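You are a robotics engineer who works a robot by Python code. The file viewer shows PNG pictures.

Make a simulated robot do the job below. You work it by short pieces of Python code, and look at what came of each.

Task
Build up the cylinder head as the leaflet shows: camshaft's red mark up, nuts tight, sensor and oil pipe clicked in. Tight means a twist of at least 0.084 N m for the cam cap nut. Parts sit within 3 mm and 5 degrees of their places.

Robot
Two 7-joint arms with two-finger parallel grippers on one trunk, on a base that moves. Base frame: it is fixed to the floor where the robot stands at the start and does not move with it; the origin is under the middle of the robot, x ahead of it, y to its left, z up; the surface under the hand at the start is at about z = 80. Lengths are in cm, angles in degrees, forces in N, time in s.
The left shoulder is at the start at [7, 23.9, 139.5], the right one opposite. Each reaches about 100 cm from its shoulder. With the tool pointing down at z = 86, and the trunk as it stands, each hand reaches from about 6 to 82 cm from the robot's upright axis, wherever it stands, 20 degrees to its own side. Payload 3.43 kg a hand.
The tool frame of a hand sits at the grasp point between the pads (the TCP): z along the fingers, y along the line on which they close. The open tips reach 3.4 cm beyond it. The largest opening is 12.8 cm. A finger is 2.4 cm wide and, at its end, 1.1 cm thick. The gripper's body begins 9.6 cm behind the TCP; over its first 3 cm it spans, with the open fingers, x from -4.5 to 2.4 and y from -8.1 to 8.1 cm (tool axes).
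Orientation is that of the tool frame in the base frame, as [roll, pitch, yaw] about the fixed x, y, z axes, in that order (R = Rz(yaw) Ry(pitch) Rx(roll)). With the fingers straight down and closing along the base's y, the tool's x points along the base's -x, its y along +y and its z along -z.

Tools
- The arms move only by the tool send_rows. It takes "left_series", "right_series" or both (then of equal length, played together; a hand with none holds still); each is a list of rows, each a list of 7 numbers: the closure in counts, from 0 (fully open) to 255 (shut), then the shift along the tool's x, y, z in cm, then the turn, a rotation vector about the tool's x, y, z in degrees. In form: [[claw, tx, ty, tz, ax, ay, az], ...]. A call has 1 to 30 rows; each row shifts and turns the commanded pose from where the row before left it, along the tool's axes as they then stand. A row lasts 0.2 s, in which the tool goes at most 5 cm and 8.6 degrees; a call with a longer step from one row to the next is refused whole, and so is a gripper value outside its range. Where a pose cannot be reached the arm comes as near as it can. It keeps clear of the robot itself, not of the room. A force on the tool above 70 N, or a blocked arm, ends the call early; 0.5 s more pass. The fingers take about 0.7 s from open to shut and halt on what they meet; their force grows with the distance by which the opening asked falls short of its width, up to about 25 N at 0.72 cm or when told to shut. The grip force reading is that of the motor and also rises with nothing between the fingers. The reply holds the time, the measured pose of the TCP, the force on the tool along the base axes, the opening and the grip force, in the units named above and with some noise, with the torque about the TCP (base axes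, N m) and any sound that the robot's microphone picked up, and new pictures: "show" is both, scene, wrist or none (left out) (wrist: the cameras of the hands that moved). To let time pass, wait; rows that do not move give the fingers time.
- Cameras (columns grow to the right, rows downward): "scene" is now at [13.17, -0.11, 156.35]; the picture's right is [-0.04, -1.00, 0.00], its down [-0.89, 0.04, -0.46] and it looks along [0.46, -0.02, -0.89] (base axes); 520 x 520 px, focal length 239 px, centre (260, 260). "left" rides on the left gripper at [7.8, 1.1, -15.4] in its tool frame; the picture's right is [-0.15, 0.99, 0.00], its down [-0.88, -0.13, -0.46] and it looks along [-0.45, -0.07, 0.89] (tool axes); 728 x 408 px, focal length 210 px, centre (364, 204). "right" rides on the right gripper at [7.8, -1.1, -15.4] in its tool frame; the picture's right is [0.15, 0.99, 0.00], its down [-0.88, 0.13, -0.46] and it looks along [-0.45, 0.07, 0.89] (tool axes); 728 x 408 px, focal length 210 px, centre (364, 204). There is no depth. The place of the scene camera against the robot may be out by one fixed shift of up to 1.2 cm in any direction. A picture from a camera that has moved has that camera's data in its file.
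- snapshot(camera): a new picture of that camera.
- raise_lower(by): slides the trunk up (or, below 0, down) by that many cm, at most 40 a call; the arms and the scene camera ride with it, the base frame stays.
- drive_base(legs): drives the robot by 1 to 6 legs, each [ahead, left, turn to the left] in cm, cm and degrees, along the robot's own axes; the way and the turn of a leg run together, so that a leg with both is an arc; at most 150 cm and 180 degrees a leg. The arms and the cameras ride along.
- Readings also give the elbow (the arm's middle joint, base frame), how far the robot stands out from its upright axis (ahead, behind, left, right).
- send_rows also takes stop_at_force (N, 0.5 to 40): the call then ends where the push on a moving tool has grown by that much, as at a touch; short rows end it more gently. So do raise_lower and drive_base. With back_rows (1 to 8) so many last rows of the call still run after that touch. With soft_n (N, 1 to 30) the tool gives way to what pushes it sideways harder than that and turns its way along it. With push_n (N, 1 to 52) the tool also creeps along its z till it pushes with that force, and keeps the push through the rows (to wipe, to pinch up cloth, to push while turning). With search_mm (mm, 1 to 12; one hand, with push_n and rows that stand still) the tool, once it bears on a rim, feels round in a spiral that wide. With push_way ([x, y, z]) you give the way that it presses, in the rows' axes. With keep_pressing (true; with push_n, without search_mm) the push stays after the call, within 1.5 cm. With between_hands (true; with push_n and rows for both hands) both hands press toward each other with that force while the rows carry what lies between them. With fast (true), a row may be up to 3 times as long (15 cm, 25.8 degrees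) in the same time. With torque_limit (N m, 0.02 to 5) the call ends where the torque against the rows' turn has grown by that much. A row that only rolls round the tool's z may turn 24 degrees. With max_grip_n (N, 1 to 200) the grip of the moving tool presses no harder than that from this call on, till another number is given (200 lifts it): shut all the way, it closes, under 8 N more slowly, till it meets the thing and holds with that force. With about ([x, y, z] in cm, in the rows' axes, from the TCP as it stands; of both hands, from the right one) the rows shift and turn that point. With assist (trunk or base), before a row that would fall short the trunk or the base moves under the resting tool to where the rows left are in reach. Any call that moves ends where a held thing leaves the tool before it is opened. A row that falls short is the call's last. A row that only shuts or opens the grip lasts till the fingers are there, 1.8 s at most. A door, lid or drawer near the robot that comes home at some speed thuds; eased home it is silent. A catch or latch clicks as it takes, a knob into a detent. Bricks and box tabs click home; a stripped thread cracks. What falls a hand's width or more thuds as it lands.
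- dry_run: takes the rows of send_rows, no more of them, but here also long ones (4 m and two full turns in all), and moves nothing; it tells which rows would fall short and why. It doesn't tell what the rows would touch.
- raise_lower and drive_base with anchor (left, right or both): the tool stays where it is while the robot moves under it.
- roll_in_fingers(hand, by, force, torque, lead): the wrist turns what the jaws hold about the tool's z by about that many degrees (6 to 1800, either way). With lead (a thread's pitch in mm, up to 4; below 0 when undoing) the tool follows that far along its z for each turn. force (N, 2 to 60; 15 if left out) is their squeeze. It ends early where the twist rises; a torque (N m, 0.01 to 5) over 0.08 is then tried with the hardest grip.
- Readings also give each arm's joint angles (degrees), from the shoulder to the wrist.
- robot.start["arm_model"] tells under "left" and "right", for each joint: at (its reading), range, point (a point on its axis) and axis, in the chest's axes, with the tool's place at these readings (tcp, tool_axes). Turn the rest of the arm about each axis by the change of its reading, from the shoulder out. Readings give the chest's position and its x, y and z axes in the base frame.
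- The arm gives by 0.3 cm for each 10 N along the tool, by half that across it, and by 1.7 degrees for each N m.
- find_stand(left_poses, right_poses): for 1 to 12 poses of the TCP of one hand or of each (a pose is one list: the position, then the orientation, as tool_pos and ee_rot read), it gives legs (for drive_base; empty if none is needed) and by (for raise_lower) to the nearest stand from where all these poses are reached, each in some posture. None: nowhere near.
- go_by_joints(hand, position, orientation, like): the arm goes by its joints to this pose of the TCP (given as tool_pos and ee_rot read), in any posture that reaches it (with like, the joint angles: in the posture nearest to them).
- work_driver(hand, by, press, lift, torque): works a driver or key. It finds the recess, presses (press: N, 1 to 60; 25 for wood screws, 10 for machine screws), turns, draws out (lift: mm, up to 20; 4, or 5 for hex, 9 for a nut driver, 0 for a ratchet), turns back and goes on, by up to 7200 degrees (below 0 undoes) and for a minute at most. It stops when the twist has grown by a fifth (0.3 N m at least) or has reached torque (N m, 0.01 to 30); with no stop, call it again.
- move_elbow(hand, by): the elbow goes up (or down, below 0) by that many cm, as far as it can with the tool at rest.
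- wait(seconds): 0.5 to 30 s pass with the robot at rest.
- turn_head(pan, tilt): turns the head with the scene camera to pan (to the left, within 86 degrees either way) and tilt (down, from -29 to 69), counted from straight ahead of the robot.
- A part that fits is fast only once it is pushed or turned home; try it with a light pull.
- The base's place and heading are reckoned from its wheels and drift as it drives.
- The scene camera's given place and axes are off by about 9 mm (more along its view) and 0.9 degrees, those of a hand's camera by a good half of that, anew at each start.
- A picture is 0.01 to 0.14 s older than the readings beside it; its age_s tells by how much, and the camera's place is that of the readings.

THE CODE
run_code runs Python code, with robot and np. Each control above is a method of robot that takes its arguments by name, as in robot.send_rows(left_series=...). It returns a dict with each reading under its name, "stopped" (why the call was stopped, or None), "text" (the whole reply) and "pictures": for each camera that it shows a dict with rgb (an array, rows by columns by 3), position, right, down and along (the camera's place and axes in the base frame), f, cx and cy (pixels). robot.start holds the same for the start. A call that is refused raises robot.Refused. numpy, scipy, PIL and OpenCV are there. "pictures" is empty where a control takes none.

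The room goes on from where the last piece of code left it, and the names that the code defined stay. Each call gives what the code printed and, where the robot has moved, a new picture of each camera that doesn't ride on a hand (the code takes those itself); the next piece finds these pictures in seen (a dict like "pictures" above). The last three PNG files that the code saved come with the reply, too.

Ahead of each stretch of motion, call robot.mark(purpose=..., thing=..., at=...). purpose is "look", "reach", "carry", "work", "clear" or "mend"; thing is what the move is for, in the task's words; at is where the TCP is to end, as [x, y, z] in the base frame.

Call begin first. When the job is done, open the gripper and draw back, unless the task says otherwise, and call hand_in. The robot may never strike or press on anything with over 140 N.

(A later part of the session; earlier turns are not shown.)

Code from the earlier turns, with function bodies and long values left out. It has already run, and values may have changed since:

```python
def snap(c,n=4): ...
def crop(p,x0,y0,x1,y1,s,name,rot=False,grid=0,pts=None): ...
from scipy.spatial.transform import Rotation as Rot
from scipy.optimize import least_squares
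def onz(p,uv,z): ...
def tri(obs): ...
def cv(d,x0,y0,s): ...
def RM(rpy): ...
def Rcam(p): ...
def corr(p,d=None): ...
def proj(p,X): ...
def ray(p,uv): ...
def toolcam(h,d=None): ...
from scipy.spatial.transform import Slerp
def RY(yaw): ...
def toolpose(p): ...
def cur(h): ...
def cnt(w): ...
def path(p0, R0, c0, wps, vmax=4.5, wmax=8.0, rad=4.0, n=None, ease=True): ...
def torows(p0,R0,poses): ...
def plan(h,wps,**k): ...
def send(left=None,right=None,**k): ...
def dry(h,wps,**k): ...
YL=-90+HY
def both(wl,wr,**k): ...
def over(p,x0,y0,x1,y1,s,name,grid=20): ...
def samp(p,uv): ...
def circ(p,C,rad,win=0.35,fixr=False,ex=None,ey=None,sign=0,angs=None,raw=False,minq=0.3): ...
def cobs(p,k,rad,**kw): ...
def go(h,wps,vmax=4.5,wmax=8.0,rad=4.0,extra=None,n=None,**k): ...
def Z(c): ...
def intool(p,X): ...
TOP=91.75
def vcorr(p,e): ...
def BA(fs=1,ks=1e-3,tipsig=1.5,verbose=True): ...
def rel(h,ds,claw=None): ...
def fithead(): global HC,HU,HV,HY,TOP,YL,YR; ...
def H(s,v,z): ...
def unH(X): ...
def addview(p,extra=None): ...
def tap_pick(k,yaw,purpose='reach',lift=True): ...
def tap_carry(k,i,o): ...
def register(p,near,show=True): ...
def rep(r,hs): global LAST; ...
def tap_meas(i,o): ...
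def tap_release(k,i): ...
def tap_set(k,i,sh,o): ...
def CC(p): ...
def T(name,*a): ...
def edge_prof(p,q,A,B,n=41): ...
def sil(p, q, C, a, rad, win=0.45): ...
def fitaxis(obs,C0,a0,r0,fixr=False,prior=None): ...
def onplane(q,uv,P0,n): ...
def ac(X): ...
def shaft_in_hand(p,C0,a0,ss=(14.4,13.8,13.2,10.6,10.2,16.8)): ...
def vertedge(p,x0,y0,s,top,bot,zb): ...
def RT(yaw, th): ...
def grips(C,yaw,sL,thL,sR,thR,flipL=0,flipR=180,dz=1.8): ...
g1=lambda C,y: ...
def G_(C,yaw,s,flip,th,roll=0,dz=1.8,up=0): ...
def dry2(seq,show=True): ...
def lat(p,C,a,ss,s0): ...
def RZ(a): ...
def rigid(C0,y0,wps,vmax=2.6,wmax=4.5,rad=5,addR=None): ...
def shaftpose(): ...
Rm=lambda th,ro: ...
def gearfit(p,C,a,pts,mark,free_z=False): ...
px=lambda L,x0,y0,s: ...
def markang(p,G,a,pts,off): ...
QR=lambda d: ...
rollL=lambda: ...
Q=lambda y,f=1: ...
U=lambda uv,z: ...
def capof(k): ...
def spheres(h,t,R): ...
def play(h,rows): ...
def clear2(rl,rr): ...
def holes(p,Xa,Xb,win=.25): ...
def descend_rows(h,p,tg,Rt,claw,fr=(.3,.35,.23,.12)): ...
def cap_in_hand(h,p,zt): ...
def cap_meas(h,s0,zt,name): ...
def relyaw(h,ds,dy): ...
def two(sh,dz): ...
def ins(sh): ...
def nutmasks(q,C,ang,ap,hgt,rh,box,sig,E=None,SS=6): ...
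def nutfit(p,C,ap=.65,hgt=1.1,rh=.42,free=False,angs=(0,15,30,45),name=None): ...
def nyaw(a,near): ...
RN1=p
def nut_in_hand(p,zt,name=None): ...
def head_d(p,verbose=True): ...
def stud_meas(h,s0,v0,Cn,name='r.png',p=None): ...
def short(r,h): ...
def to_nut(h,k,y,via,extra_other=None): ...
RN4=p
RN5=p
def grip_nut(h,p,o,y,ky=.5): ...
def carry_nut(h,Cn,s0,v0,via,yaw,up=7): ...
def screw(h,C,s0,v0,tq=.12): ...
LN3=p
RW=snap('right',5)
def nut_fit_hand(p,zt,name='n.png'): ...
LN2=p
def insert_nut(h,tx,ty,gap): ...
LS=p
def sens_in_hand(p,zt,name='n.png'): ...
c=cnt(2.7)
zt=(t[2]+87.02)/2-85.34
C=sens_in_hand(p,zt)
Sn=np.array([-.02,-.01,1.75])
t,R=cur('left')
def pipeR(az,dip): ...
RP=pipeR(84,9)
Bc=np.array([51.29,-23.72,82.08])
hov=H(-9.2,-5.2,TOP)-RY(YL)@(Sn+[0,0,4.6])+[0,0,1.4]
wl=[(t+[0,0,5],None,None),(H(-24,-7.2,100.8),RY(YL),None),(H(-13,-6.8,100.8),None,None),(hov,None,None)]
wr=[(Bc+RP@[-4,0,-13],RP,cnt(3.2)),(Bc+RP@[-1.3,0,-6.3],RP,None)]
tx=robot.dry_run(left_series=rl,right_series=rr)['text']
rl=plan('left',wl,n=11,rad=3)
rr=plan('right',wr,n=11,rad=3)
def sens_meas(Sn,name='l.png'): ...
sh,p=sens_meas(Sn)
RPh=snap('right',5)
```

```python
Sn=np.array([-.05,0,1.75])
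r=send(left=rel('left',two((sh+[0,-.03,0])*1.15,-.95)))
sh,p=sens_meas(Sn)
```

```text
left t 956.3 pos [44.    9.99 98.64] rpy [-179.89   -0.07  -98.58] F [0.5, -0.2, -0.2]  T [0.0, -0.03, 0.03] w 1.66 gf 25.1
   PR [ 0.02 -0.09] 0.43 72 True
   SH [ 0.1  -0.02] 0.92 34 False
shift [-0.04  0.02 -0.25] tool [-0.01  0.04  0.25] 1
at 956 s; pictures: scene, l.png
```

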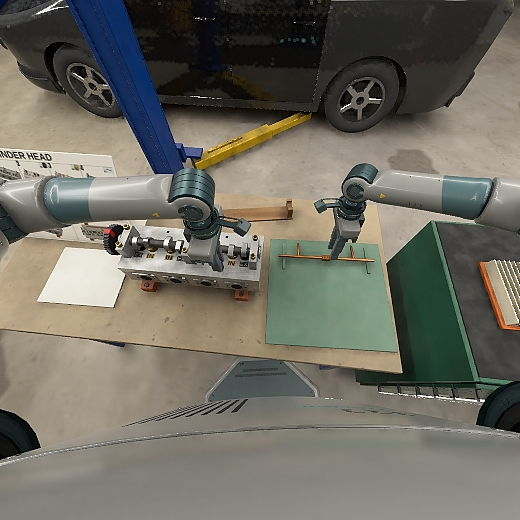

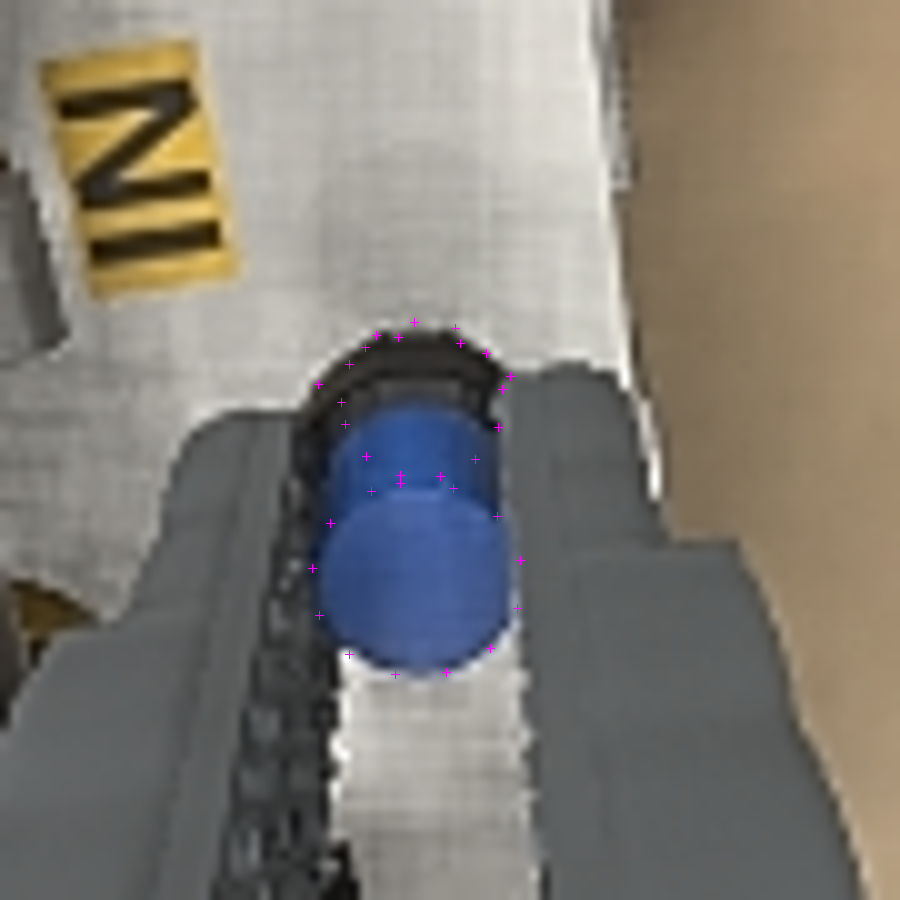

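```python
r=send(left=[[255,-.01,.03,.08,0,0,0]]+[[255,0,0,.15,0,0,0]]*12,stop_at_force=6)
sh,p=sens_meas(Sn)
```

```text
left t 959.1 pos [43.91 10.12 97.15] rpy [-179.6    -0.01  -98.55] F [3.4, 1.6, 3.3]  T [0.04, -0.12, -0.02] w 1.66 gf 25.4
   PR [0.04 0.06] 0.45 72 True
   SH [ 0.11 -0.07] 1.07 25 False
shift [0.04 0.03 1.24] tool [-0.03 -0.04 -1.24] 1
at 959 s; pictures: scene, l.png
```

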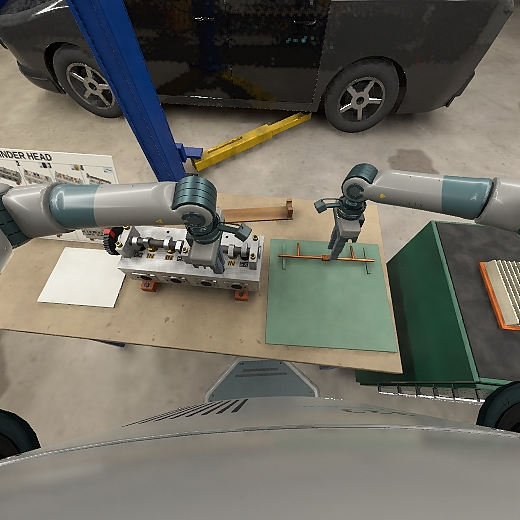

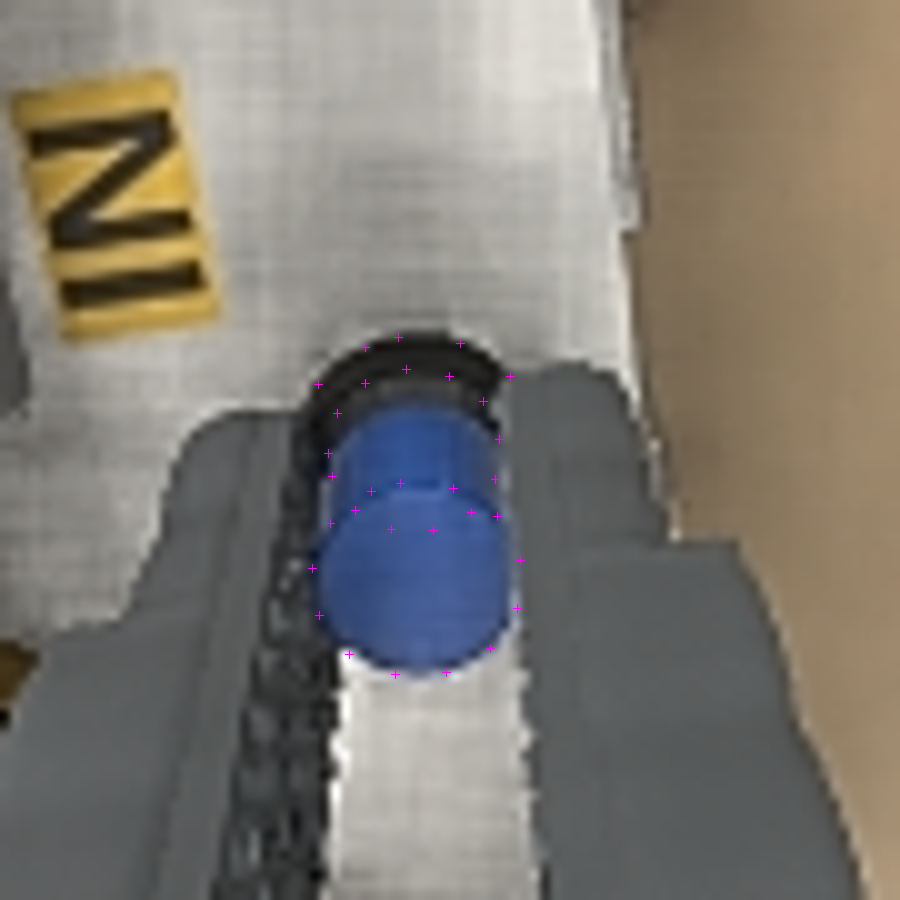

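```python
robot.mark(purpose='work',thing='sensor',at=[43.95,10.12,96.9])
r=send(left=rel('left',[(.07,.03,-.05)]+[(0,0,-.12)]*6),stop_at_force=20); print(r['text'][-300:])
sh,p=sens_meas(Sn)
```

```text
left t 960.7 pos [43.92 10.04 96.9 ] rpy [-179.73    0.03  -98.6 ] F [1.4, 1.7, 20.9]  T [0.12, 0.03, 0.02] w 1.66 gf 25.2
  stopped: None ['heard: snap']
's z of: [190.0, -200.0]
trunk travel left (down, up): [-87.3, 6.7]
robot x, y, heading: [0.18, 0.28, -0.0]
stands out: [61.7, 29.9, 50.3, 58.4]
chest position: [0.42, 0.01, 139.22]
chest axes: [[1.0, 0.0, -0.0027], [0.0, 1.0, 0.0006], [0.0027, -0.0006, 1.0]]
head pan, tilt: [-2.5, 62.2]
heard: snap
   PR [-0.16 -0.09] 0.45 72 True
   SH [ 0.16 -0.21] 1.04 32 False
shift [-0.16 -0.04  1.49] tool [ 0.06  0.14 -1.49] 1
at 961 s; pictures: scene, l.png
```

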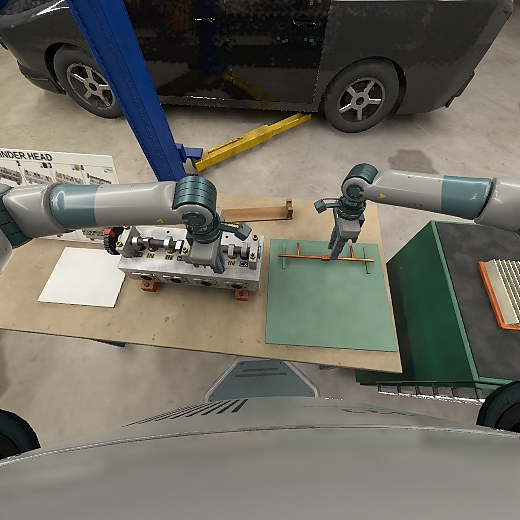

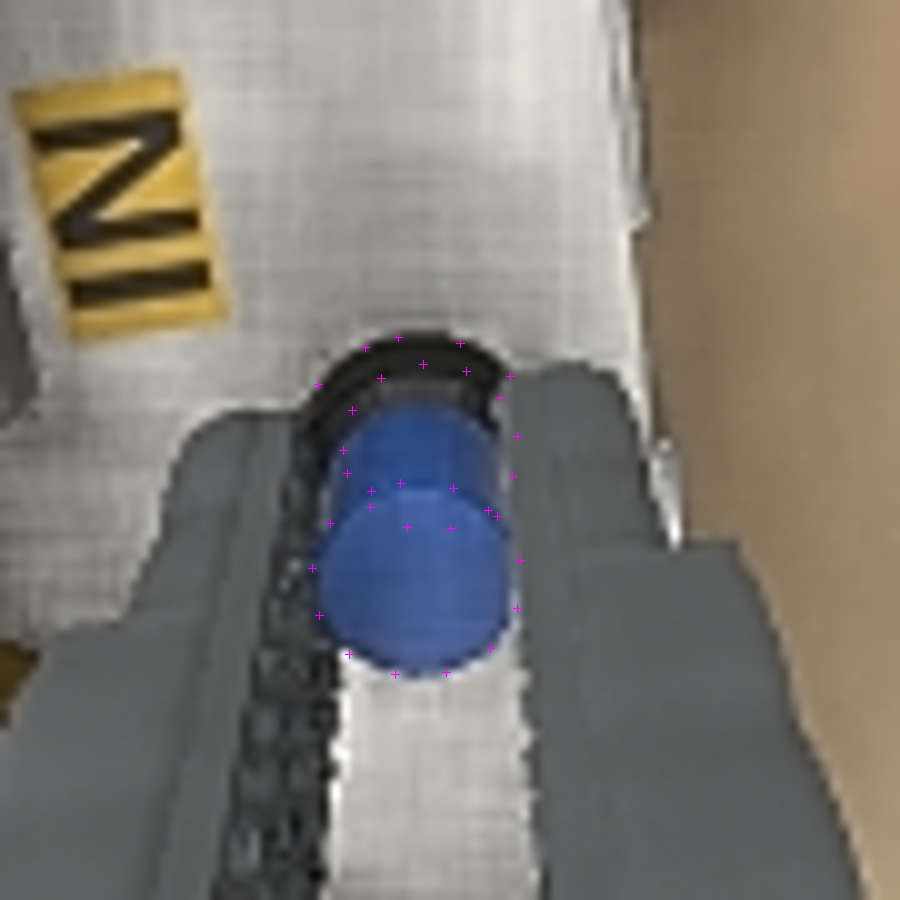

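```python
r=send(left=rel('left',[(0,0,.3),(0,0,.3),(0,0,.16),(0,0,0),(0,0,0),(0,0,0)]))
sh,p=sens_meas(Sn)
```

```text
left t 962.0 pos [43.92 10.03 96.9 ] rpy [-179.78    0.05  -98.61] F [2.1, -0.4, 4.0] [1.78, -0.63, 4.47] T [0.08, -0.09, -0.01] w 1.66 gf 24.9
   PR [-0.17 -0.09] 0.44 72 True
   SH [ 0.16 -0.21] 1.04 29 False
shift [-0.16 -0.04  1.49] tool [ 0.06  0.14 -1.49] 1
at 962 s; pictures: scene, l.png
```

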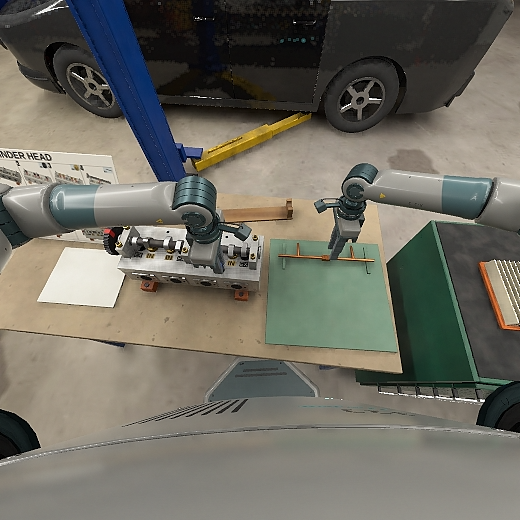

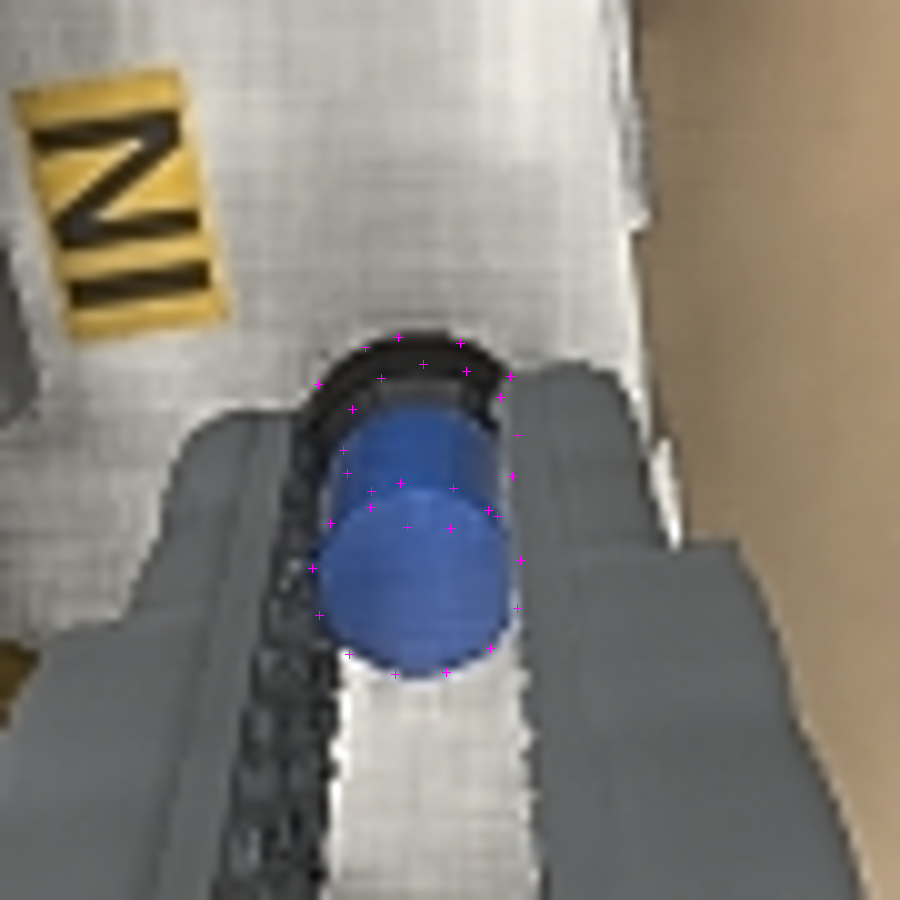

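```python
r=send(left=rel('left',[(.02,0,.2),(0,0,.18),(0,0,0),(0,0,0),(0,0,0)]))
sh,p=sens_meas(Sn)
```

```text
left t 963.1 pos [43.92 10.03 96.9 ] rpy [-179.84    0.08  -98.63] F [3.5, -2.5, -5.7] [3.28, -2.2, -5.73] T [0.0, -0.11, 0.01] w 1.66 gf 25.2
   PR [-0.16 -0.09] 0.45 72 True
   SH [-0.02  0.07] 0.80 27 False
shift [-0.15 -0.04  1.49] tool [ 0.06  0.14 -1.49] 1
at 963 s; pictures: scene, l.png
```

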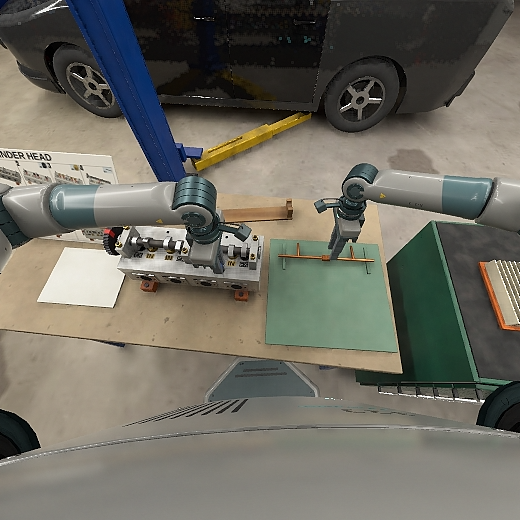

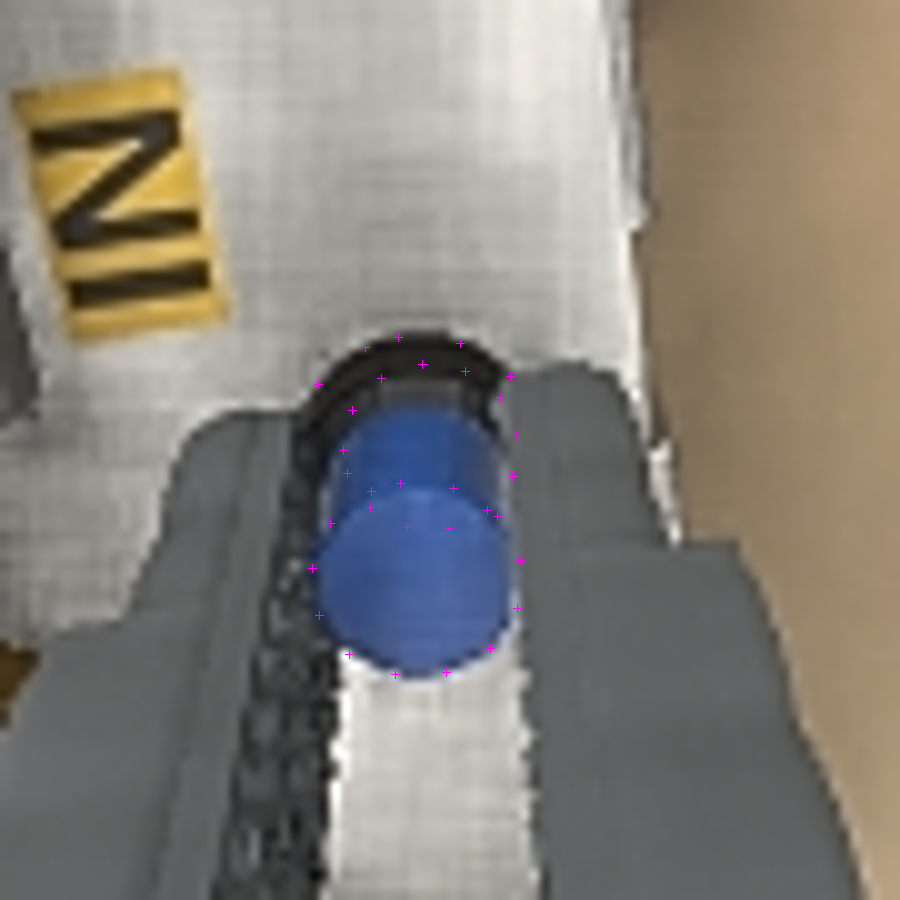

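```python
from scipy.ndimage import map_coordinates
def cop(p):
    I=p['rgb'].astype(float); return (I[...,0]-I[...,1])/(I.sum(2)+30)
def across(q,Cm,X,d,rad):
    # middle of a copper rod seen at X with direction d -> (uv, image normal, width cm) or None
    uv=proj(q,X); dep=(X-q['position'])@q['along']
    if dep<3: return None
    t=proj(q,X+.1*d)-uv
    if np.linalg.norm(t)<.15: return None
    t/=np.linalg.norm(t); n=np.array([-t[1],t[0]]); ppc=q['f']/dep; w=(rad+.55)*ppc+1.5
    s=np.linspace(-w,w,61); P=uv+s[:,None]*n
    if P.min()<1 or P[:,0].max()>Cm.shape[1]-2 or P[:,1].max()>Cm.shape[0]-2: return None
    v=np.mean([map_coordinates(Cm,[P[:,1]+k*t[1]-.5,P[:,0]+k*t[0]-.5],order=1) for k in(-1,0,1)],0)
    j=v.argmax(); top=np.median(v[v>v[j]-.35*(v[j]-min(v[0],v[-1]))])
    if top<.09 or max(v[:3].mean(),v[-3:].mean())>top-.05: return None
    tl,th=(v[:3].mean()+top)/2,(v[-3:].mean()+top)/2
    i=np.argmax(v>tl); k=60-np.argmax(v[::-1]>th)
    if i==0 or k==60: return None
    a=np.interp(tl,v[i-1:i+1],s[i-1:i+1]); b=np.interp(th,v[k:k+2][::-1],s[k:k+2][::-1])
    if not(1.2*rad<(b-a)/ppc<3.6*rad): return None
    return uv+(a+b)/2*n,n,(b-a)/ppc
def tipof(q,Cm,X,d):
    uv=proj(q,X); dep=(X-q['position'])@q['along']
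    if dep<3: return None
    s=np.linspace(-.9,.9,61); P=proj(q,X+s[:,None]*d)
    if P.min()<1 or P[:,0].max()>Cm.shape[1]-2 or P[:,1].max()>Cm.shape[0]-2 or np.linalg.norm(P[0]-P[-1])<6: return None
    v=map_coordinates(Cm,[P[:,1]-.5,P[:,0]-.5],order=1); top=v[:20].mean(); bg=v[-5:].mean()
    if top<.09 or bg>top-.05: return None
    th=(top+bg)/2; k=60-np.argmax(v[::-1]>th)
    if k==60: return None
    return np.interp(th,v[k:k+2][::-1],s[k:k+2][::-1])
LEG=5.75
def pipe_obs(q,p,B,R):
    Cm=cop(p); o=[]
    for s in np.r_[-15.4:-1.9:.6,2:15.5:.6]:
        if abs(abs(s)-9.2)<.9: continue
        a=across(q,Cm,B+R@[s,0,0],R[:,0],.4)
        if a: o.append((np.array([s,0,0]),)+a)
    for s in(-9.2,9.2):
        for l_ in np.arange(1.2,5.2,.35):
            a=across(q,Cm,B+R@[s,l_,0],R[:,1],.37)
            if a: o.append((np.array([s,l_,0]),)+a)
    return o
def pipe_fit(views,B,R,prior=(1,1,1,.2,.2,.2),its=2,verbose=True):
    # views: [(q,p)] ; pipe frame: x bar, y legs
    for it in range(its):
        O=[(q,pipe_obs(q,p,B,R)) for q,p in views]
        def f(x):
            R2=R@Rot.from_rotvec(x[3:]).as_matrix(); B2=B+R@x[:3]
            return np.r_[np.concatenate([[(proj(q,B2+R2@a[0])-a[1])@a[2] for a in o] for q,o in O]),x/np.array(prior)*.3]
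        s=least_squares(f,np.zeros(6),loss='soft_l1',f_scale=.5); B=B+R@s.x[:3]; R=R@Rot.from_rotvec(s.x[3:]).as_matrix()
    if verbose: print('n',[(len(o),sum(a[0][1]>0 for a in o)) for q,o in O],'rms',np.sqrt(np.mean(s.fun**2)).round(2),'w bar',np.median([a[3] for q,o in O for a in o if a[0][1]==0]).round(2),'w leg',np.median([a[3] for q,o in O for a in o if a[0][1]>0] or [0]))
    return B,R
def pipe_pts(B,R):
    L=[[s,0,0] for s in(-16,-12,-9.2,-5,5,9.2,12,16)]+[[s,l_,0] for s in(-9.2,9.2) for l_ in(2,4,LEG)]+[[a,b,c] for a in(-1.35,1.35) for b in(-.82,.82) for c in(-.55,.55)]
    return B+np.array(L)@R.T
Vs=[RPh,LN2,LN3,LS,RN1,RN4,RN5,RW]
B,R=pipe_fit([(corr(p),p) for p in Vs],Bc,RP); print(B,R,'az',np.degrees(np.arctan2(R[1,0],R[0,0])),'dip',np.degrees(np.arcsin(-R[2,1])))
for p in Vs:
    q=corr(p); Cm=cop(p); print([None if x is None else round(x,2) for x in [tipof(q,Cm,B+R@[s,LEG,0],R[:,1]) for s in(-9.2,9.2)]+[tipof(q,Cm,B+R@[16*s,0,0],s*R[:,0]) for s in(-1,1)]])
PB,PRm=B,R
crop(RPh,300,0,480,280,4,'r.png',pts=proj(corr(RPh),pipe_pts(B,R)))
crop(LN2,190,0,370,240,4,'l.png',pts=proj(corr(LN2),pipe_pts(B,R)))
```

```text
n [(53, np.int64(18)), (35, np.int64(12)), (35, np.int64(12)), (32, np.int64(12)), (32, np.int64(12)), (60, np.int64(24)), (57, np.int64(24)), (29, np.int64(12))] rms 0.71 w bar 0.92 w leg 0.8114032315803722
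[ 51.37 -23.72  82.1 ] [[ 0.11  0.98 -0.15]
 [ 0.99 -0.11  0.01]
 [-0.   -0.15 -0.99]] az 83.72534737518778 dip 8.439947067547784
[None, np.float64(0.12), None, None]
[None, np.float64(0.16), None, np.float64(0.5)]
[None, np.float64(0.35), None, np.float64(0.02)]
[None, np.float64(0.28), None, np.float64(0.07)]
[None, np.float64(0.32), None, np.float64(0.03)]
[np.float64(0.23), np.float64(0.44), np.float64(0.32), None]
[np.float64(0.25), np.float64(0.36), None, np.float64(0.17)]
[np.float64(0.15), None, np.float64(-0.08), None]
at 963 s; pictures: r.png, l.png
```

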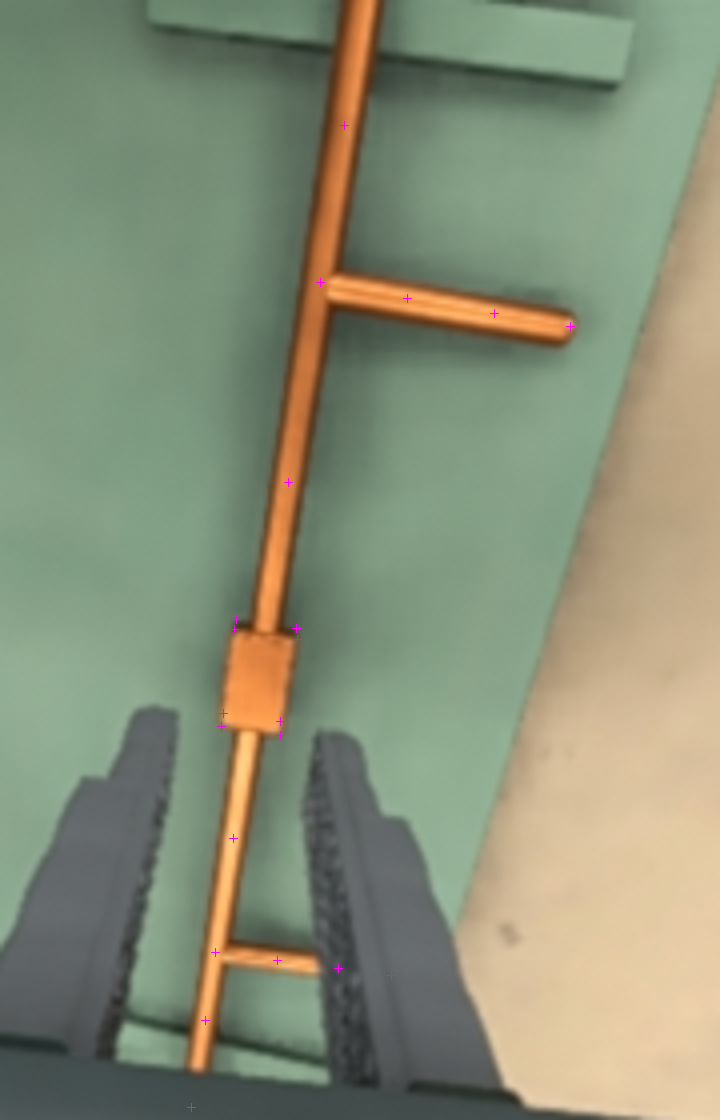

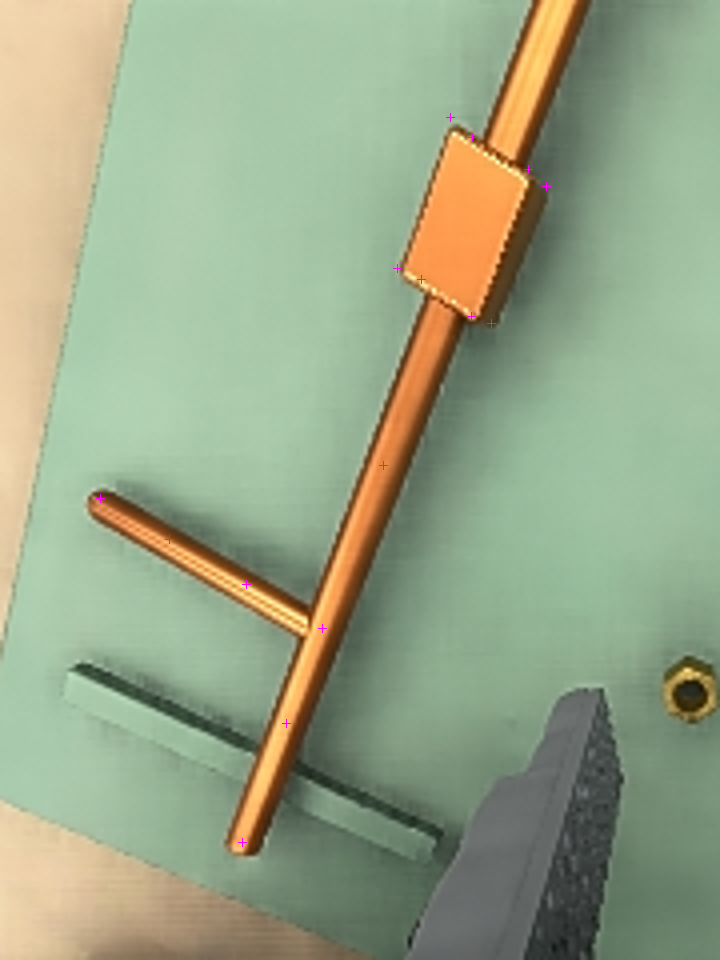

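```python
LEG=5.95
def hoR(az,th):
    a=np.array([np.cos(np.radians(az)),np.sin(np.radians(az)),0]); h=np.array([-a[1],a[0],0]); n=h*np.sin(np.radians(th))+np.array([0,0,-1])*np.cos(np.radians(th))
    return np.stack([a,np.cross(n,a),n],1)
def leftR(Rp): return np.stack([Rp[:,0],-Rp[:,2],Rp[:,1]],1)
tl,Rl=cur('left'); tr,Rr=cur('right')
for Bh,az,th in [((46,-6,105),0,45),((46,-6,105),0,55),((44,0,106),-10,50)]:
    Rp=hoR(az,th); Bh=np.array(Bh,float); RL_=leftR(Rp)
    gr=Bh+Rp@[-1.3,0,-2.65]; gl=Bh+RL_@[1.45,0,-2.65]
    Rf=RY(YL); gf=H(0,5.9,96.5)+Rf@[1.45,0,-2.65]
    seq=[((tl+[0,0,6],Rl),(PB+PRm@[-1.3,0,-2.65],PRm)),((gl-6*RL_[:,2],RL_),(PB+[0,0,12],hoR(60,0))),((gl-6*RL_[:,2],RL_),(gr,Rp)),((gl,RL_),(gr,Rp)),((gl,RL_),(gr-6*Rp[:,2],Rp)),((gf+[0,0,8],Rf),(gr+[0,-15,3],hoR(az,20))),((gf,Rf),(gr+[0,-15,3],hoR(az,20)))]
    print(Bh,az,th); dry2(seq)
```

```text
[ 46.  -6. 105.] 0 45
every row is in reach
[ 46.  -6. 105.] 0 55
every row is in reach
[ 44.   0. 106.] -10 50
every row is in reach
at 963 s; pictures: scene
```

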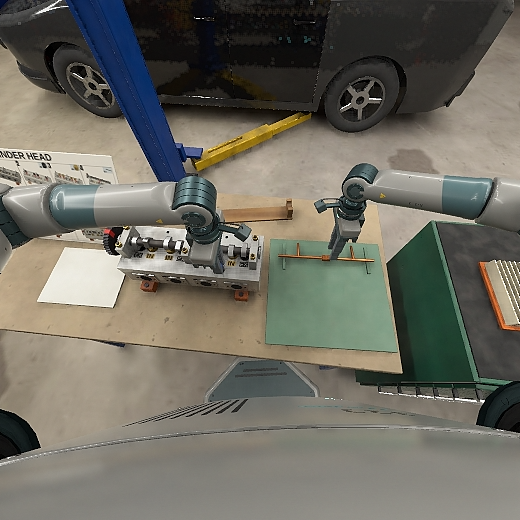

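```python
RP=pipeR(83.7,9); gr=PB+RP@[-1.3,0,-2.68]
robot.mark(purpose='clear',thing='sensor',at=[43.9,10.0,104])
robot.mark(purpose='reach',thing='oil pipe',at=[float(x) for x in gr])
o=cnt(3.0)
rl=[[o]+x[1:] for x in rel('left',[(0.05,0,-.2),(0,0,0),(0,0,1.5),(0,0,3),(0,0,2.5)])]
t,R=toolpose(RPh); d=R.T@(gr-t); print(d)
sl=Slerp([0,1],Rot.from_matrix([R,RP]))
rr=torows(t,R,[(t+R@(d*[l,l,c]),sl(l).as_matrix(),cnt(3.2-.6*c)) for c,l in [(.2,.5),(.48,1),(.73,1),(.9,1),(1,1)]])
r=send(left=rl,right=rr)
p=snap('right',5); t,R=toolpose(p)
B,Rp=pipe_fit([(corr(p),p)],PB,PRm,prior=(.5,.5,.03,.003,.003,.02)); print(R.T@(B-t), np.degrees(Rot.from_matrix(R.T@Rp).as_rotvec()))
crop(p,300,60,480,280,4,'r.png',pts=proj(corr(p),pipe_pts(B,Rp)))
```

```text
[0.15 0.19 3.37]
left t 965.6 pos [ 44.06  10.09 104.04] rpy [-179.86    0.03  -98.42] F [0.0, -0.7, -0.1]  T [0.01, -0.02, -0.01] w 2.94 gf 0.0
right t 965.6 pos [ 51.83 -24.9   84.91] rpy [-171.02    0.26   83.62] F [0.8, -0.9, 0.1]  T [0.01, 0.02, -0.02] w 2.67 gf 0.1
n [(46, np.int64(18))] rms 0.09 w bar 0.87 w leg 0.9109691743747128
[ 1.22 -0.01  2.88] [-0.53  0.06 -0.12]
at 966 s; pictures: scene, r.png
```

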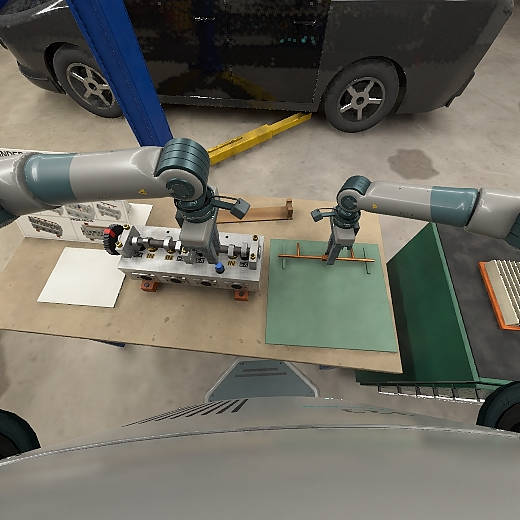

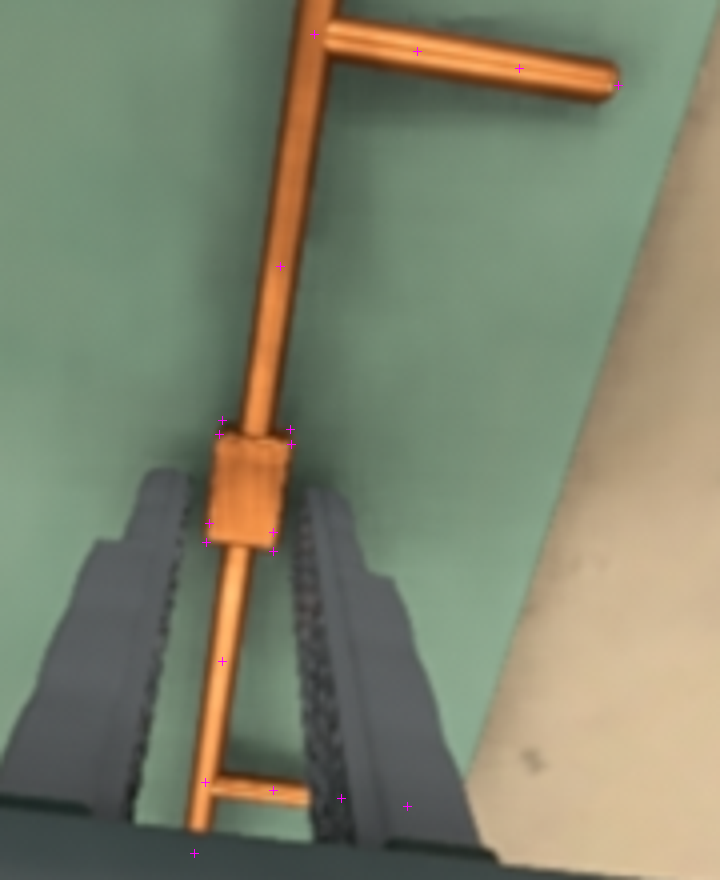

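```python
c=cnt(2.6)
r=send(right=[[c,-.06,0,.14,0,0,0],[255,0,0,0,0,0,0],[255,0,0,0,0,0,0],[255,0,0,0,0,0,0]],max_grip_n=200)
assert 1.4<r['right_grip_width']<1.8
robot.mark(purpose='carry',thing='oil pipe',at=[45,-6,107])
r=send(right=rel('right',[(0,0,.6),(0,0,1.2),(0,0,.7),(0,0,0),(0,0,0),(0,0,0),(0,0,0)]))
p=snap('right',5); qt=toolcam('right'); PBr,PRr=pipe_fit([(qt,p)],np.array([1.3,0,2.73]),np.eye(3),prior=(.5,.5,.03,.03,.03,.003)); print(PBr,np.degrees(Rot.from_matrix(PRr).as_rotvec()))
crop(p,300,40,480,280,4,'r.png',pts=proj(qt,pipe_pts(PBr,PRr))); RPg=p
```

```text
right t 966.7 pos [ 51.79 -24.95  84.81] rpy [-170.98    0.15   83.65] F [-0.7, -1.3, 0.6] [-1.11, -0.56, 0.6] T [-0.01, -0.02, -0.01] w 1.76 gf 24.8
right t 968.2 pos [ 51.87 -24.99  87.1 ] rpy [-170.94    0.1    83.7 ] F [-0.4, -1.2, -1.8] [0.01, -0.19, -0.5] T [0.01, -0.01, 0.0] w 1.76 gf 24.8
n [(43, np.int64(15))] rms 0.08 w bar 0.81 w leg 0.8943511675054892
[ 1.27 -0.01  2.73] [ 0.32 -0.   -0.1 ]
at 968 s; pictures: scene, r.png
```

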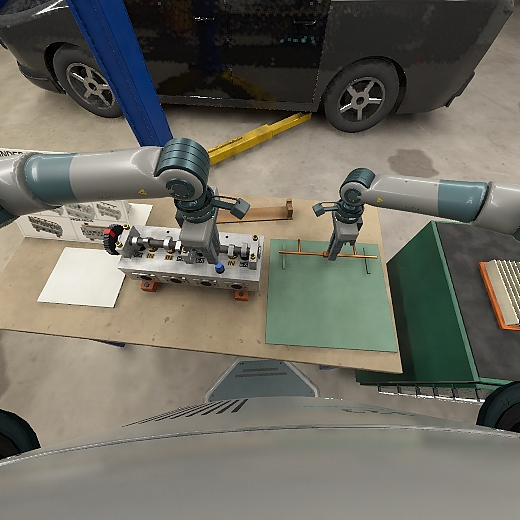

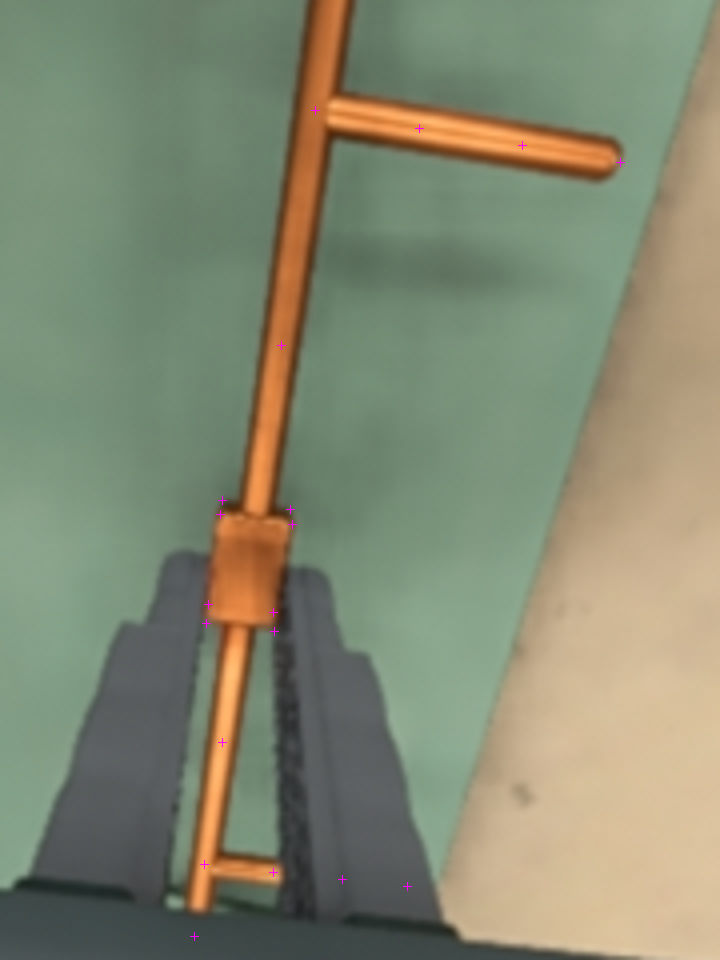

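```python
Bh=np.array([46,-4,105.]); Rh=hoR(-10,50); RLh=leftR(Rh)
grh=Bh-Rh@PBr; GL=np.array([-2.75,0,2.2]); glh=Bh-RLh@GL; wait_=glh-4.2*RLh[:,2]
tr,Rr=cur('right'); tl,Rl=cur('left')
wr=[(tr+[0,0,4],None,None),((49,-18,102),hoR(45,12),None),(grh,Rh,None)]
wl=[(wait_+[-1,5,2],None,None)]; 
Rm=Slerp([0,1],Rot.from_matrix([Rl,RLh]))(.75).as_matrix()
wl=[(wait_+[-.5,4,2.5],Rm,cnt(2.6)),(wait_,RLh,cnt(2.6))]
rl,rr=both(wl,wr,wmax=7.5); print(len(rl),robot.dry_run(left_series=rl,right_series=rr)['text'])
PP=np.array([[s,0,0] for s in np.arange(-16,16.1,1)]+[[s,l_,0] for s in(-9.2,9.2) for l_ in np.arange(1,6.1,1)])
def handpts(h,t,R,w=2.6):
    s=1 if h=='left' else -1
    F=[[x,y*(w/2+k),z] for x in(-1.2,1.2) for y in(-1,1) for k in(0,1.1) for z in np.arange(-1.4,3.5,1.2)]+[[x,y*(w/2+k),z] for x in(-1.5,1.5) for y in(-1,1) for k in(0,2) for z in np.arange(-9.6,-1.4,1.5)]
    Bd=[[x,y,z] for x in(-4.5,-1,2.4) for y in np.arange(-8.1,8.2,2.7) for z in(-9.6,-12.6,-16)]+[[8.6+a,1.1*s+b,-16.3+c] for a in(-2,2) for b in(-2,2) for c in(-2,2)]
    return t+np.array(F+Bd)@R.T
def headclear(X):
    Y=np.array([unH(x) for x in X]); d=np.stack([np.abs(Y[:,0])-23,np.abs(Y[:,1])-7.5,Y[:,2]-99.3],1); return np.linalg.norm(np.maximum(d,0),axis=1).min()
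from scipy.spatial.distance import cdist
for (a,A),(b,Bm) in zip(play('left',rl),play('right',rr)):
    P=b+(PBr+PP)@Bm.T; L_=handpts('left',a,A); R_=handpts('right',b,Bm,1.8)
    print('%.1f %.1f head %.1f %.1f low %.1f'%(cdist(P,L_).min(),cdist(R_,L_).min(),headclear(P),headclear(L_),P[:,2].min()))
print('at grip',cdist(handpts('left',glh,RLh),handpts('right',grh,Rh,1.8)).min())
```

```text
16 every row is in reach
22.6 19.6 head 2.5 1.7 low 85.7
20.3 17.1 head 1.5 2.3 low 88.8
19.3 15.7 head 1.7 2.9 low 90.7
18.4 14.4 head 2.8 3.5 low 92.7
17.8 13.4 head 3.7 4.2 low 94.8
17.3 12.7 head 4.1 4.8 low 96.6
16.9 12.6 head 4.1 5.5 low 97.7
16.3 13.5 head 4.2 6.2 low 97.9
15.4 13.5 head 4.2 6.8 low 98.0
14.0 12.4 head 4.2 7.3 low 98.1
12.3 10.6 head 4.3 7.6 low 98.3
10.5 8.8 head 4.5 7.9 low 98.6
8.5 6.7 head 4.7 7.9 low 99.0
6.2 4.6 head 4.5 7.4 low 99.5
4.2 2.4 head 4.0 6.8 low 100.1
3.3 2.0 head 3.8 6.5 low 100.4
at grip 1.7049743753708262
at 968 s; pictures: scene
```

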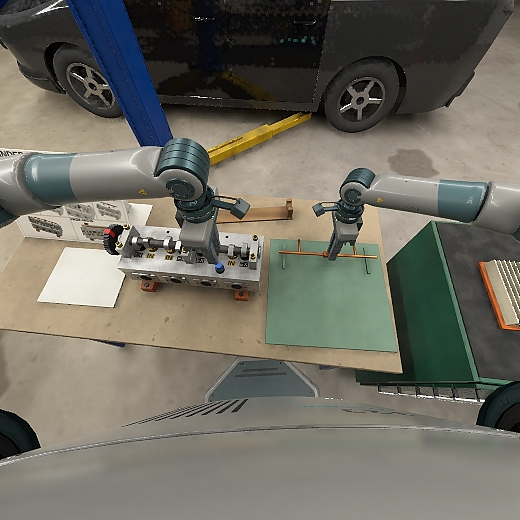

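```python
robot.mark(purpose='carry',thing='oil pipe',at=[float(x) for x in grh])
r=send(left=rl,right=rr)
def ho_meas():
    pr=snap('right',5); pl=snap('left',5); tr,Rr=toolpose(pr); tl,Rl=toolpose(pl)
    Br,Rpr=pipe_fit([(toolcam('right'),pr)],PBr,PRr,prior=(.5,.5,.03,.03,.03,.003)); print('in right',Br,np.degrees(Rot.from_matrix(Rpr).as_rotvec()))
    B=Rl.T@(tr+Rr@Br-tl); Rp=Rl.T@Rr@Rpr; Id=np.array([[1,0,0],[0,0,-1],[0,1,0.]])
    print('in left by arms',B,np.degrees(Rot.from_matrix(Rp@Id.T).as_rotvec()))
    crop(pl,240,0,480,280,4,'l.png',pts=proj(toolcam('left'),pipe_pts(B,Rp))); crop(pr,240,20,500,280,4,'r.png',pts=proj(toolcam('right'),pipe_pts(Br,Rpr)))
    return pl,pr,B,Rp
pl,pr,B,Rp=ho_meas()
```

```text
left t 972.0 pos [ 49.2   -0.79 109.89] rpy [139.79   0.11 -10.11] F [0.1, -0.2, 0.1]  T [0.03, -0.01, 0.03] w 2.57 gf 0.0
right t 972.0 pos [ 44.29  -5.88 106.91] rpy [-130.09   -0.06  -10.2 ] F [0.2, 0.7, -0.5]  T [0.0, 0.05, -0.01] w 1.71 gf 24.9
n [(41, np.int64(16))] rms 0.36 w bar 0.76 w leg 0.7861921264798124
in right [ 1.27 -0.03  2.73] [0.84 0.38 0.16]
in left by arms [-2.66 -0.17  6.04] [ 0.96 -0.09  0.57]
at 972 s; pictures: scene, l.png, r.png
```

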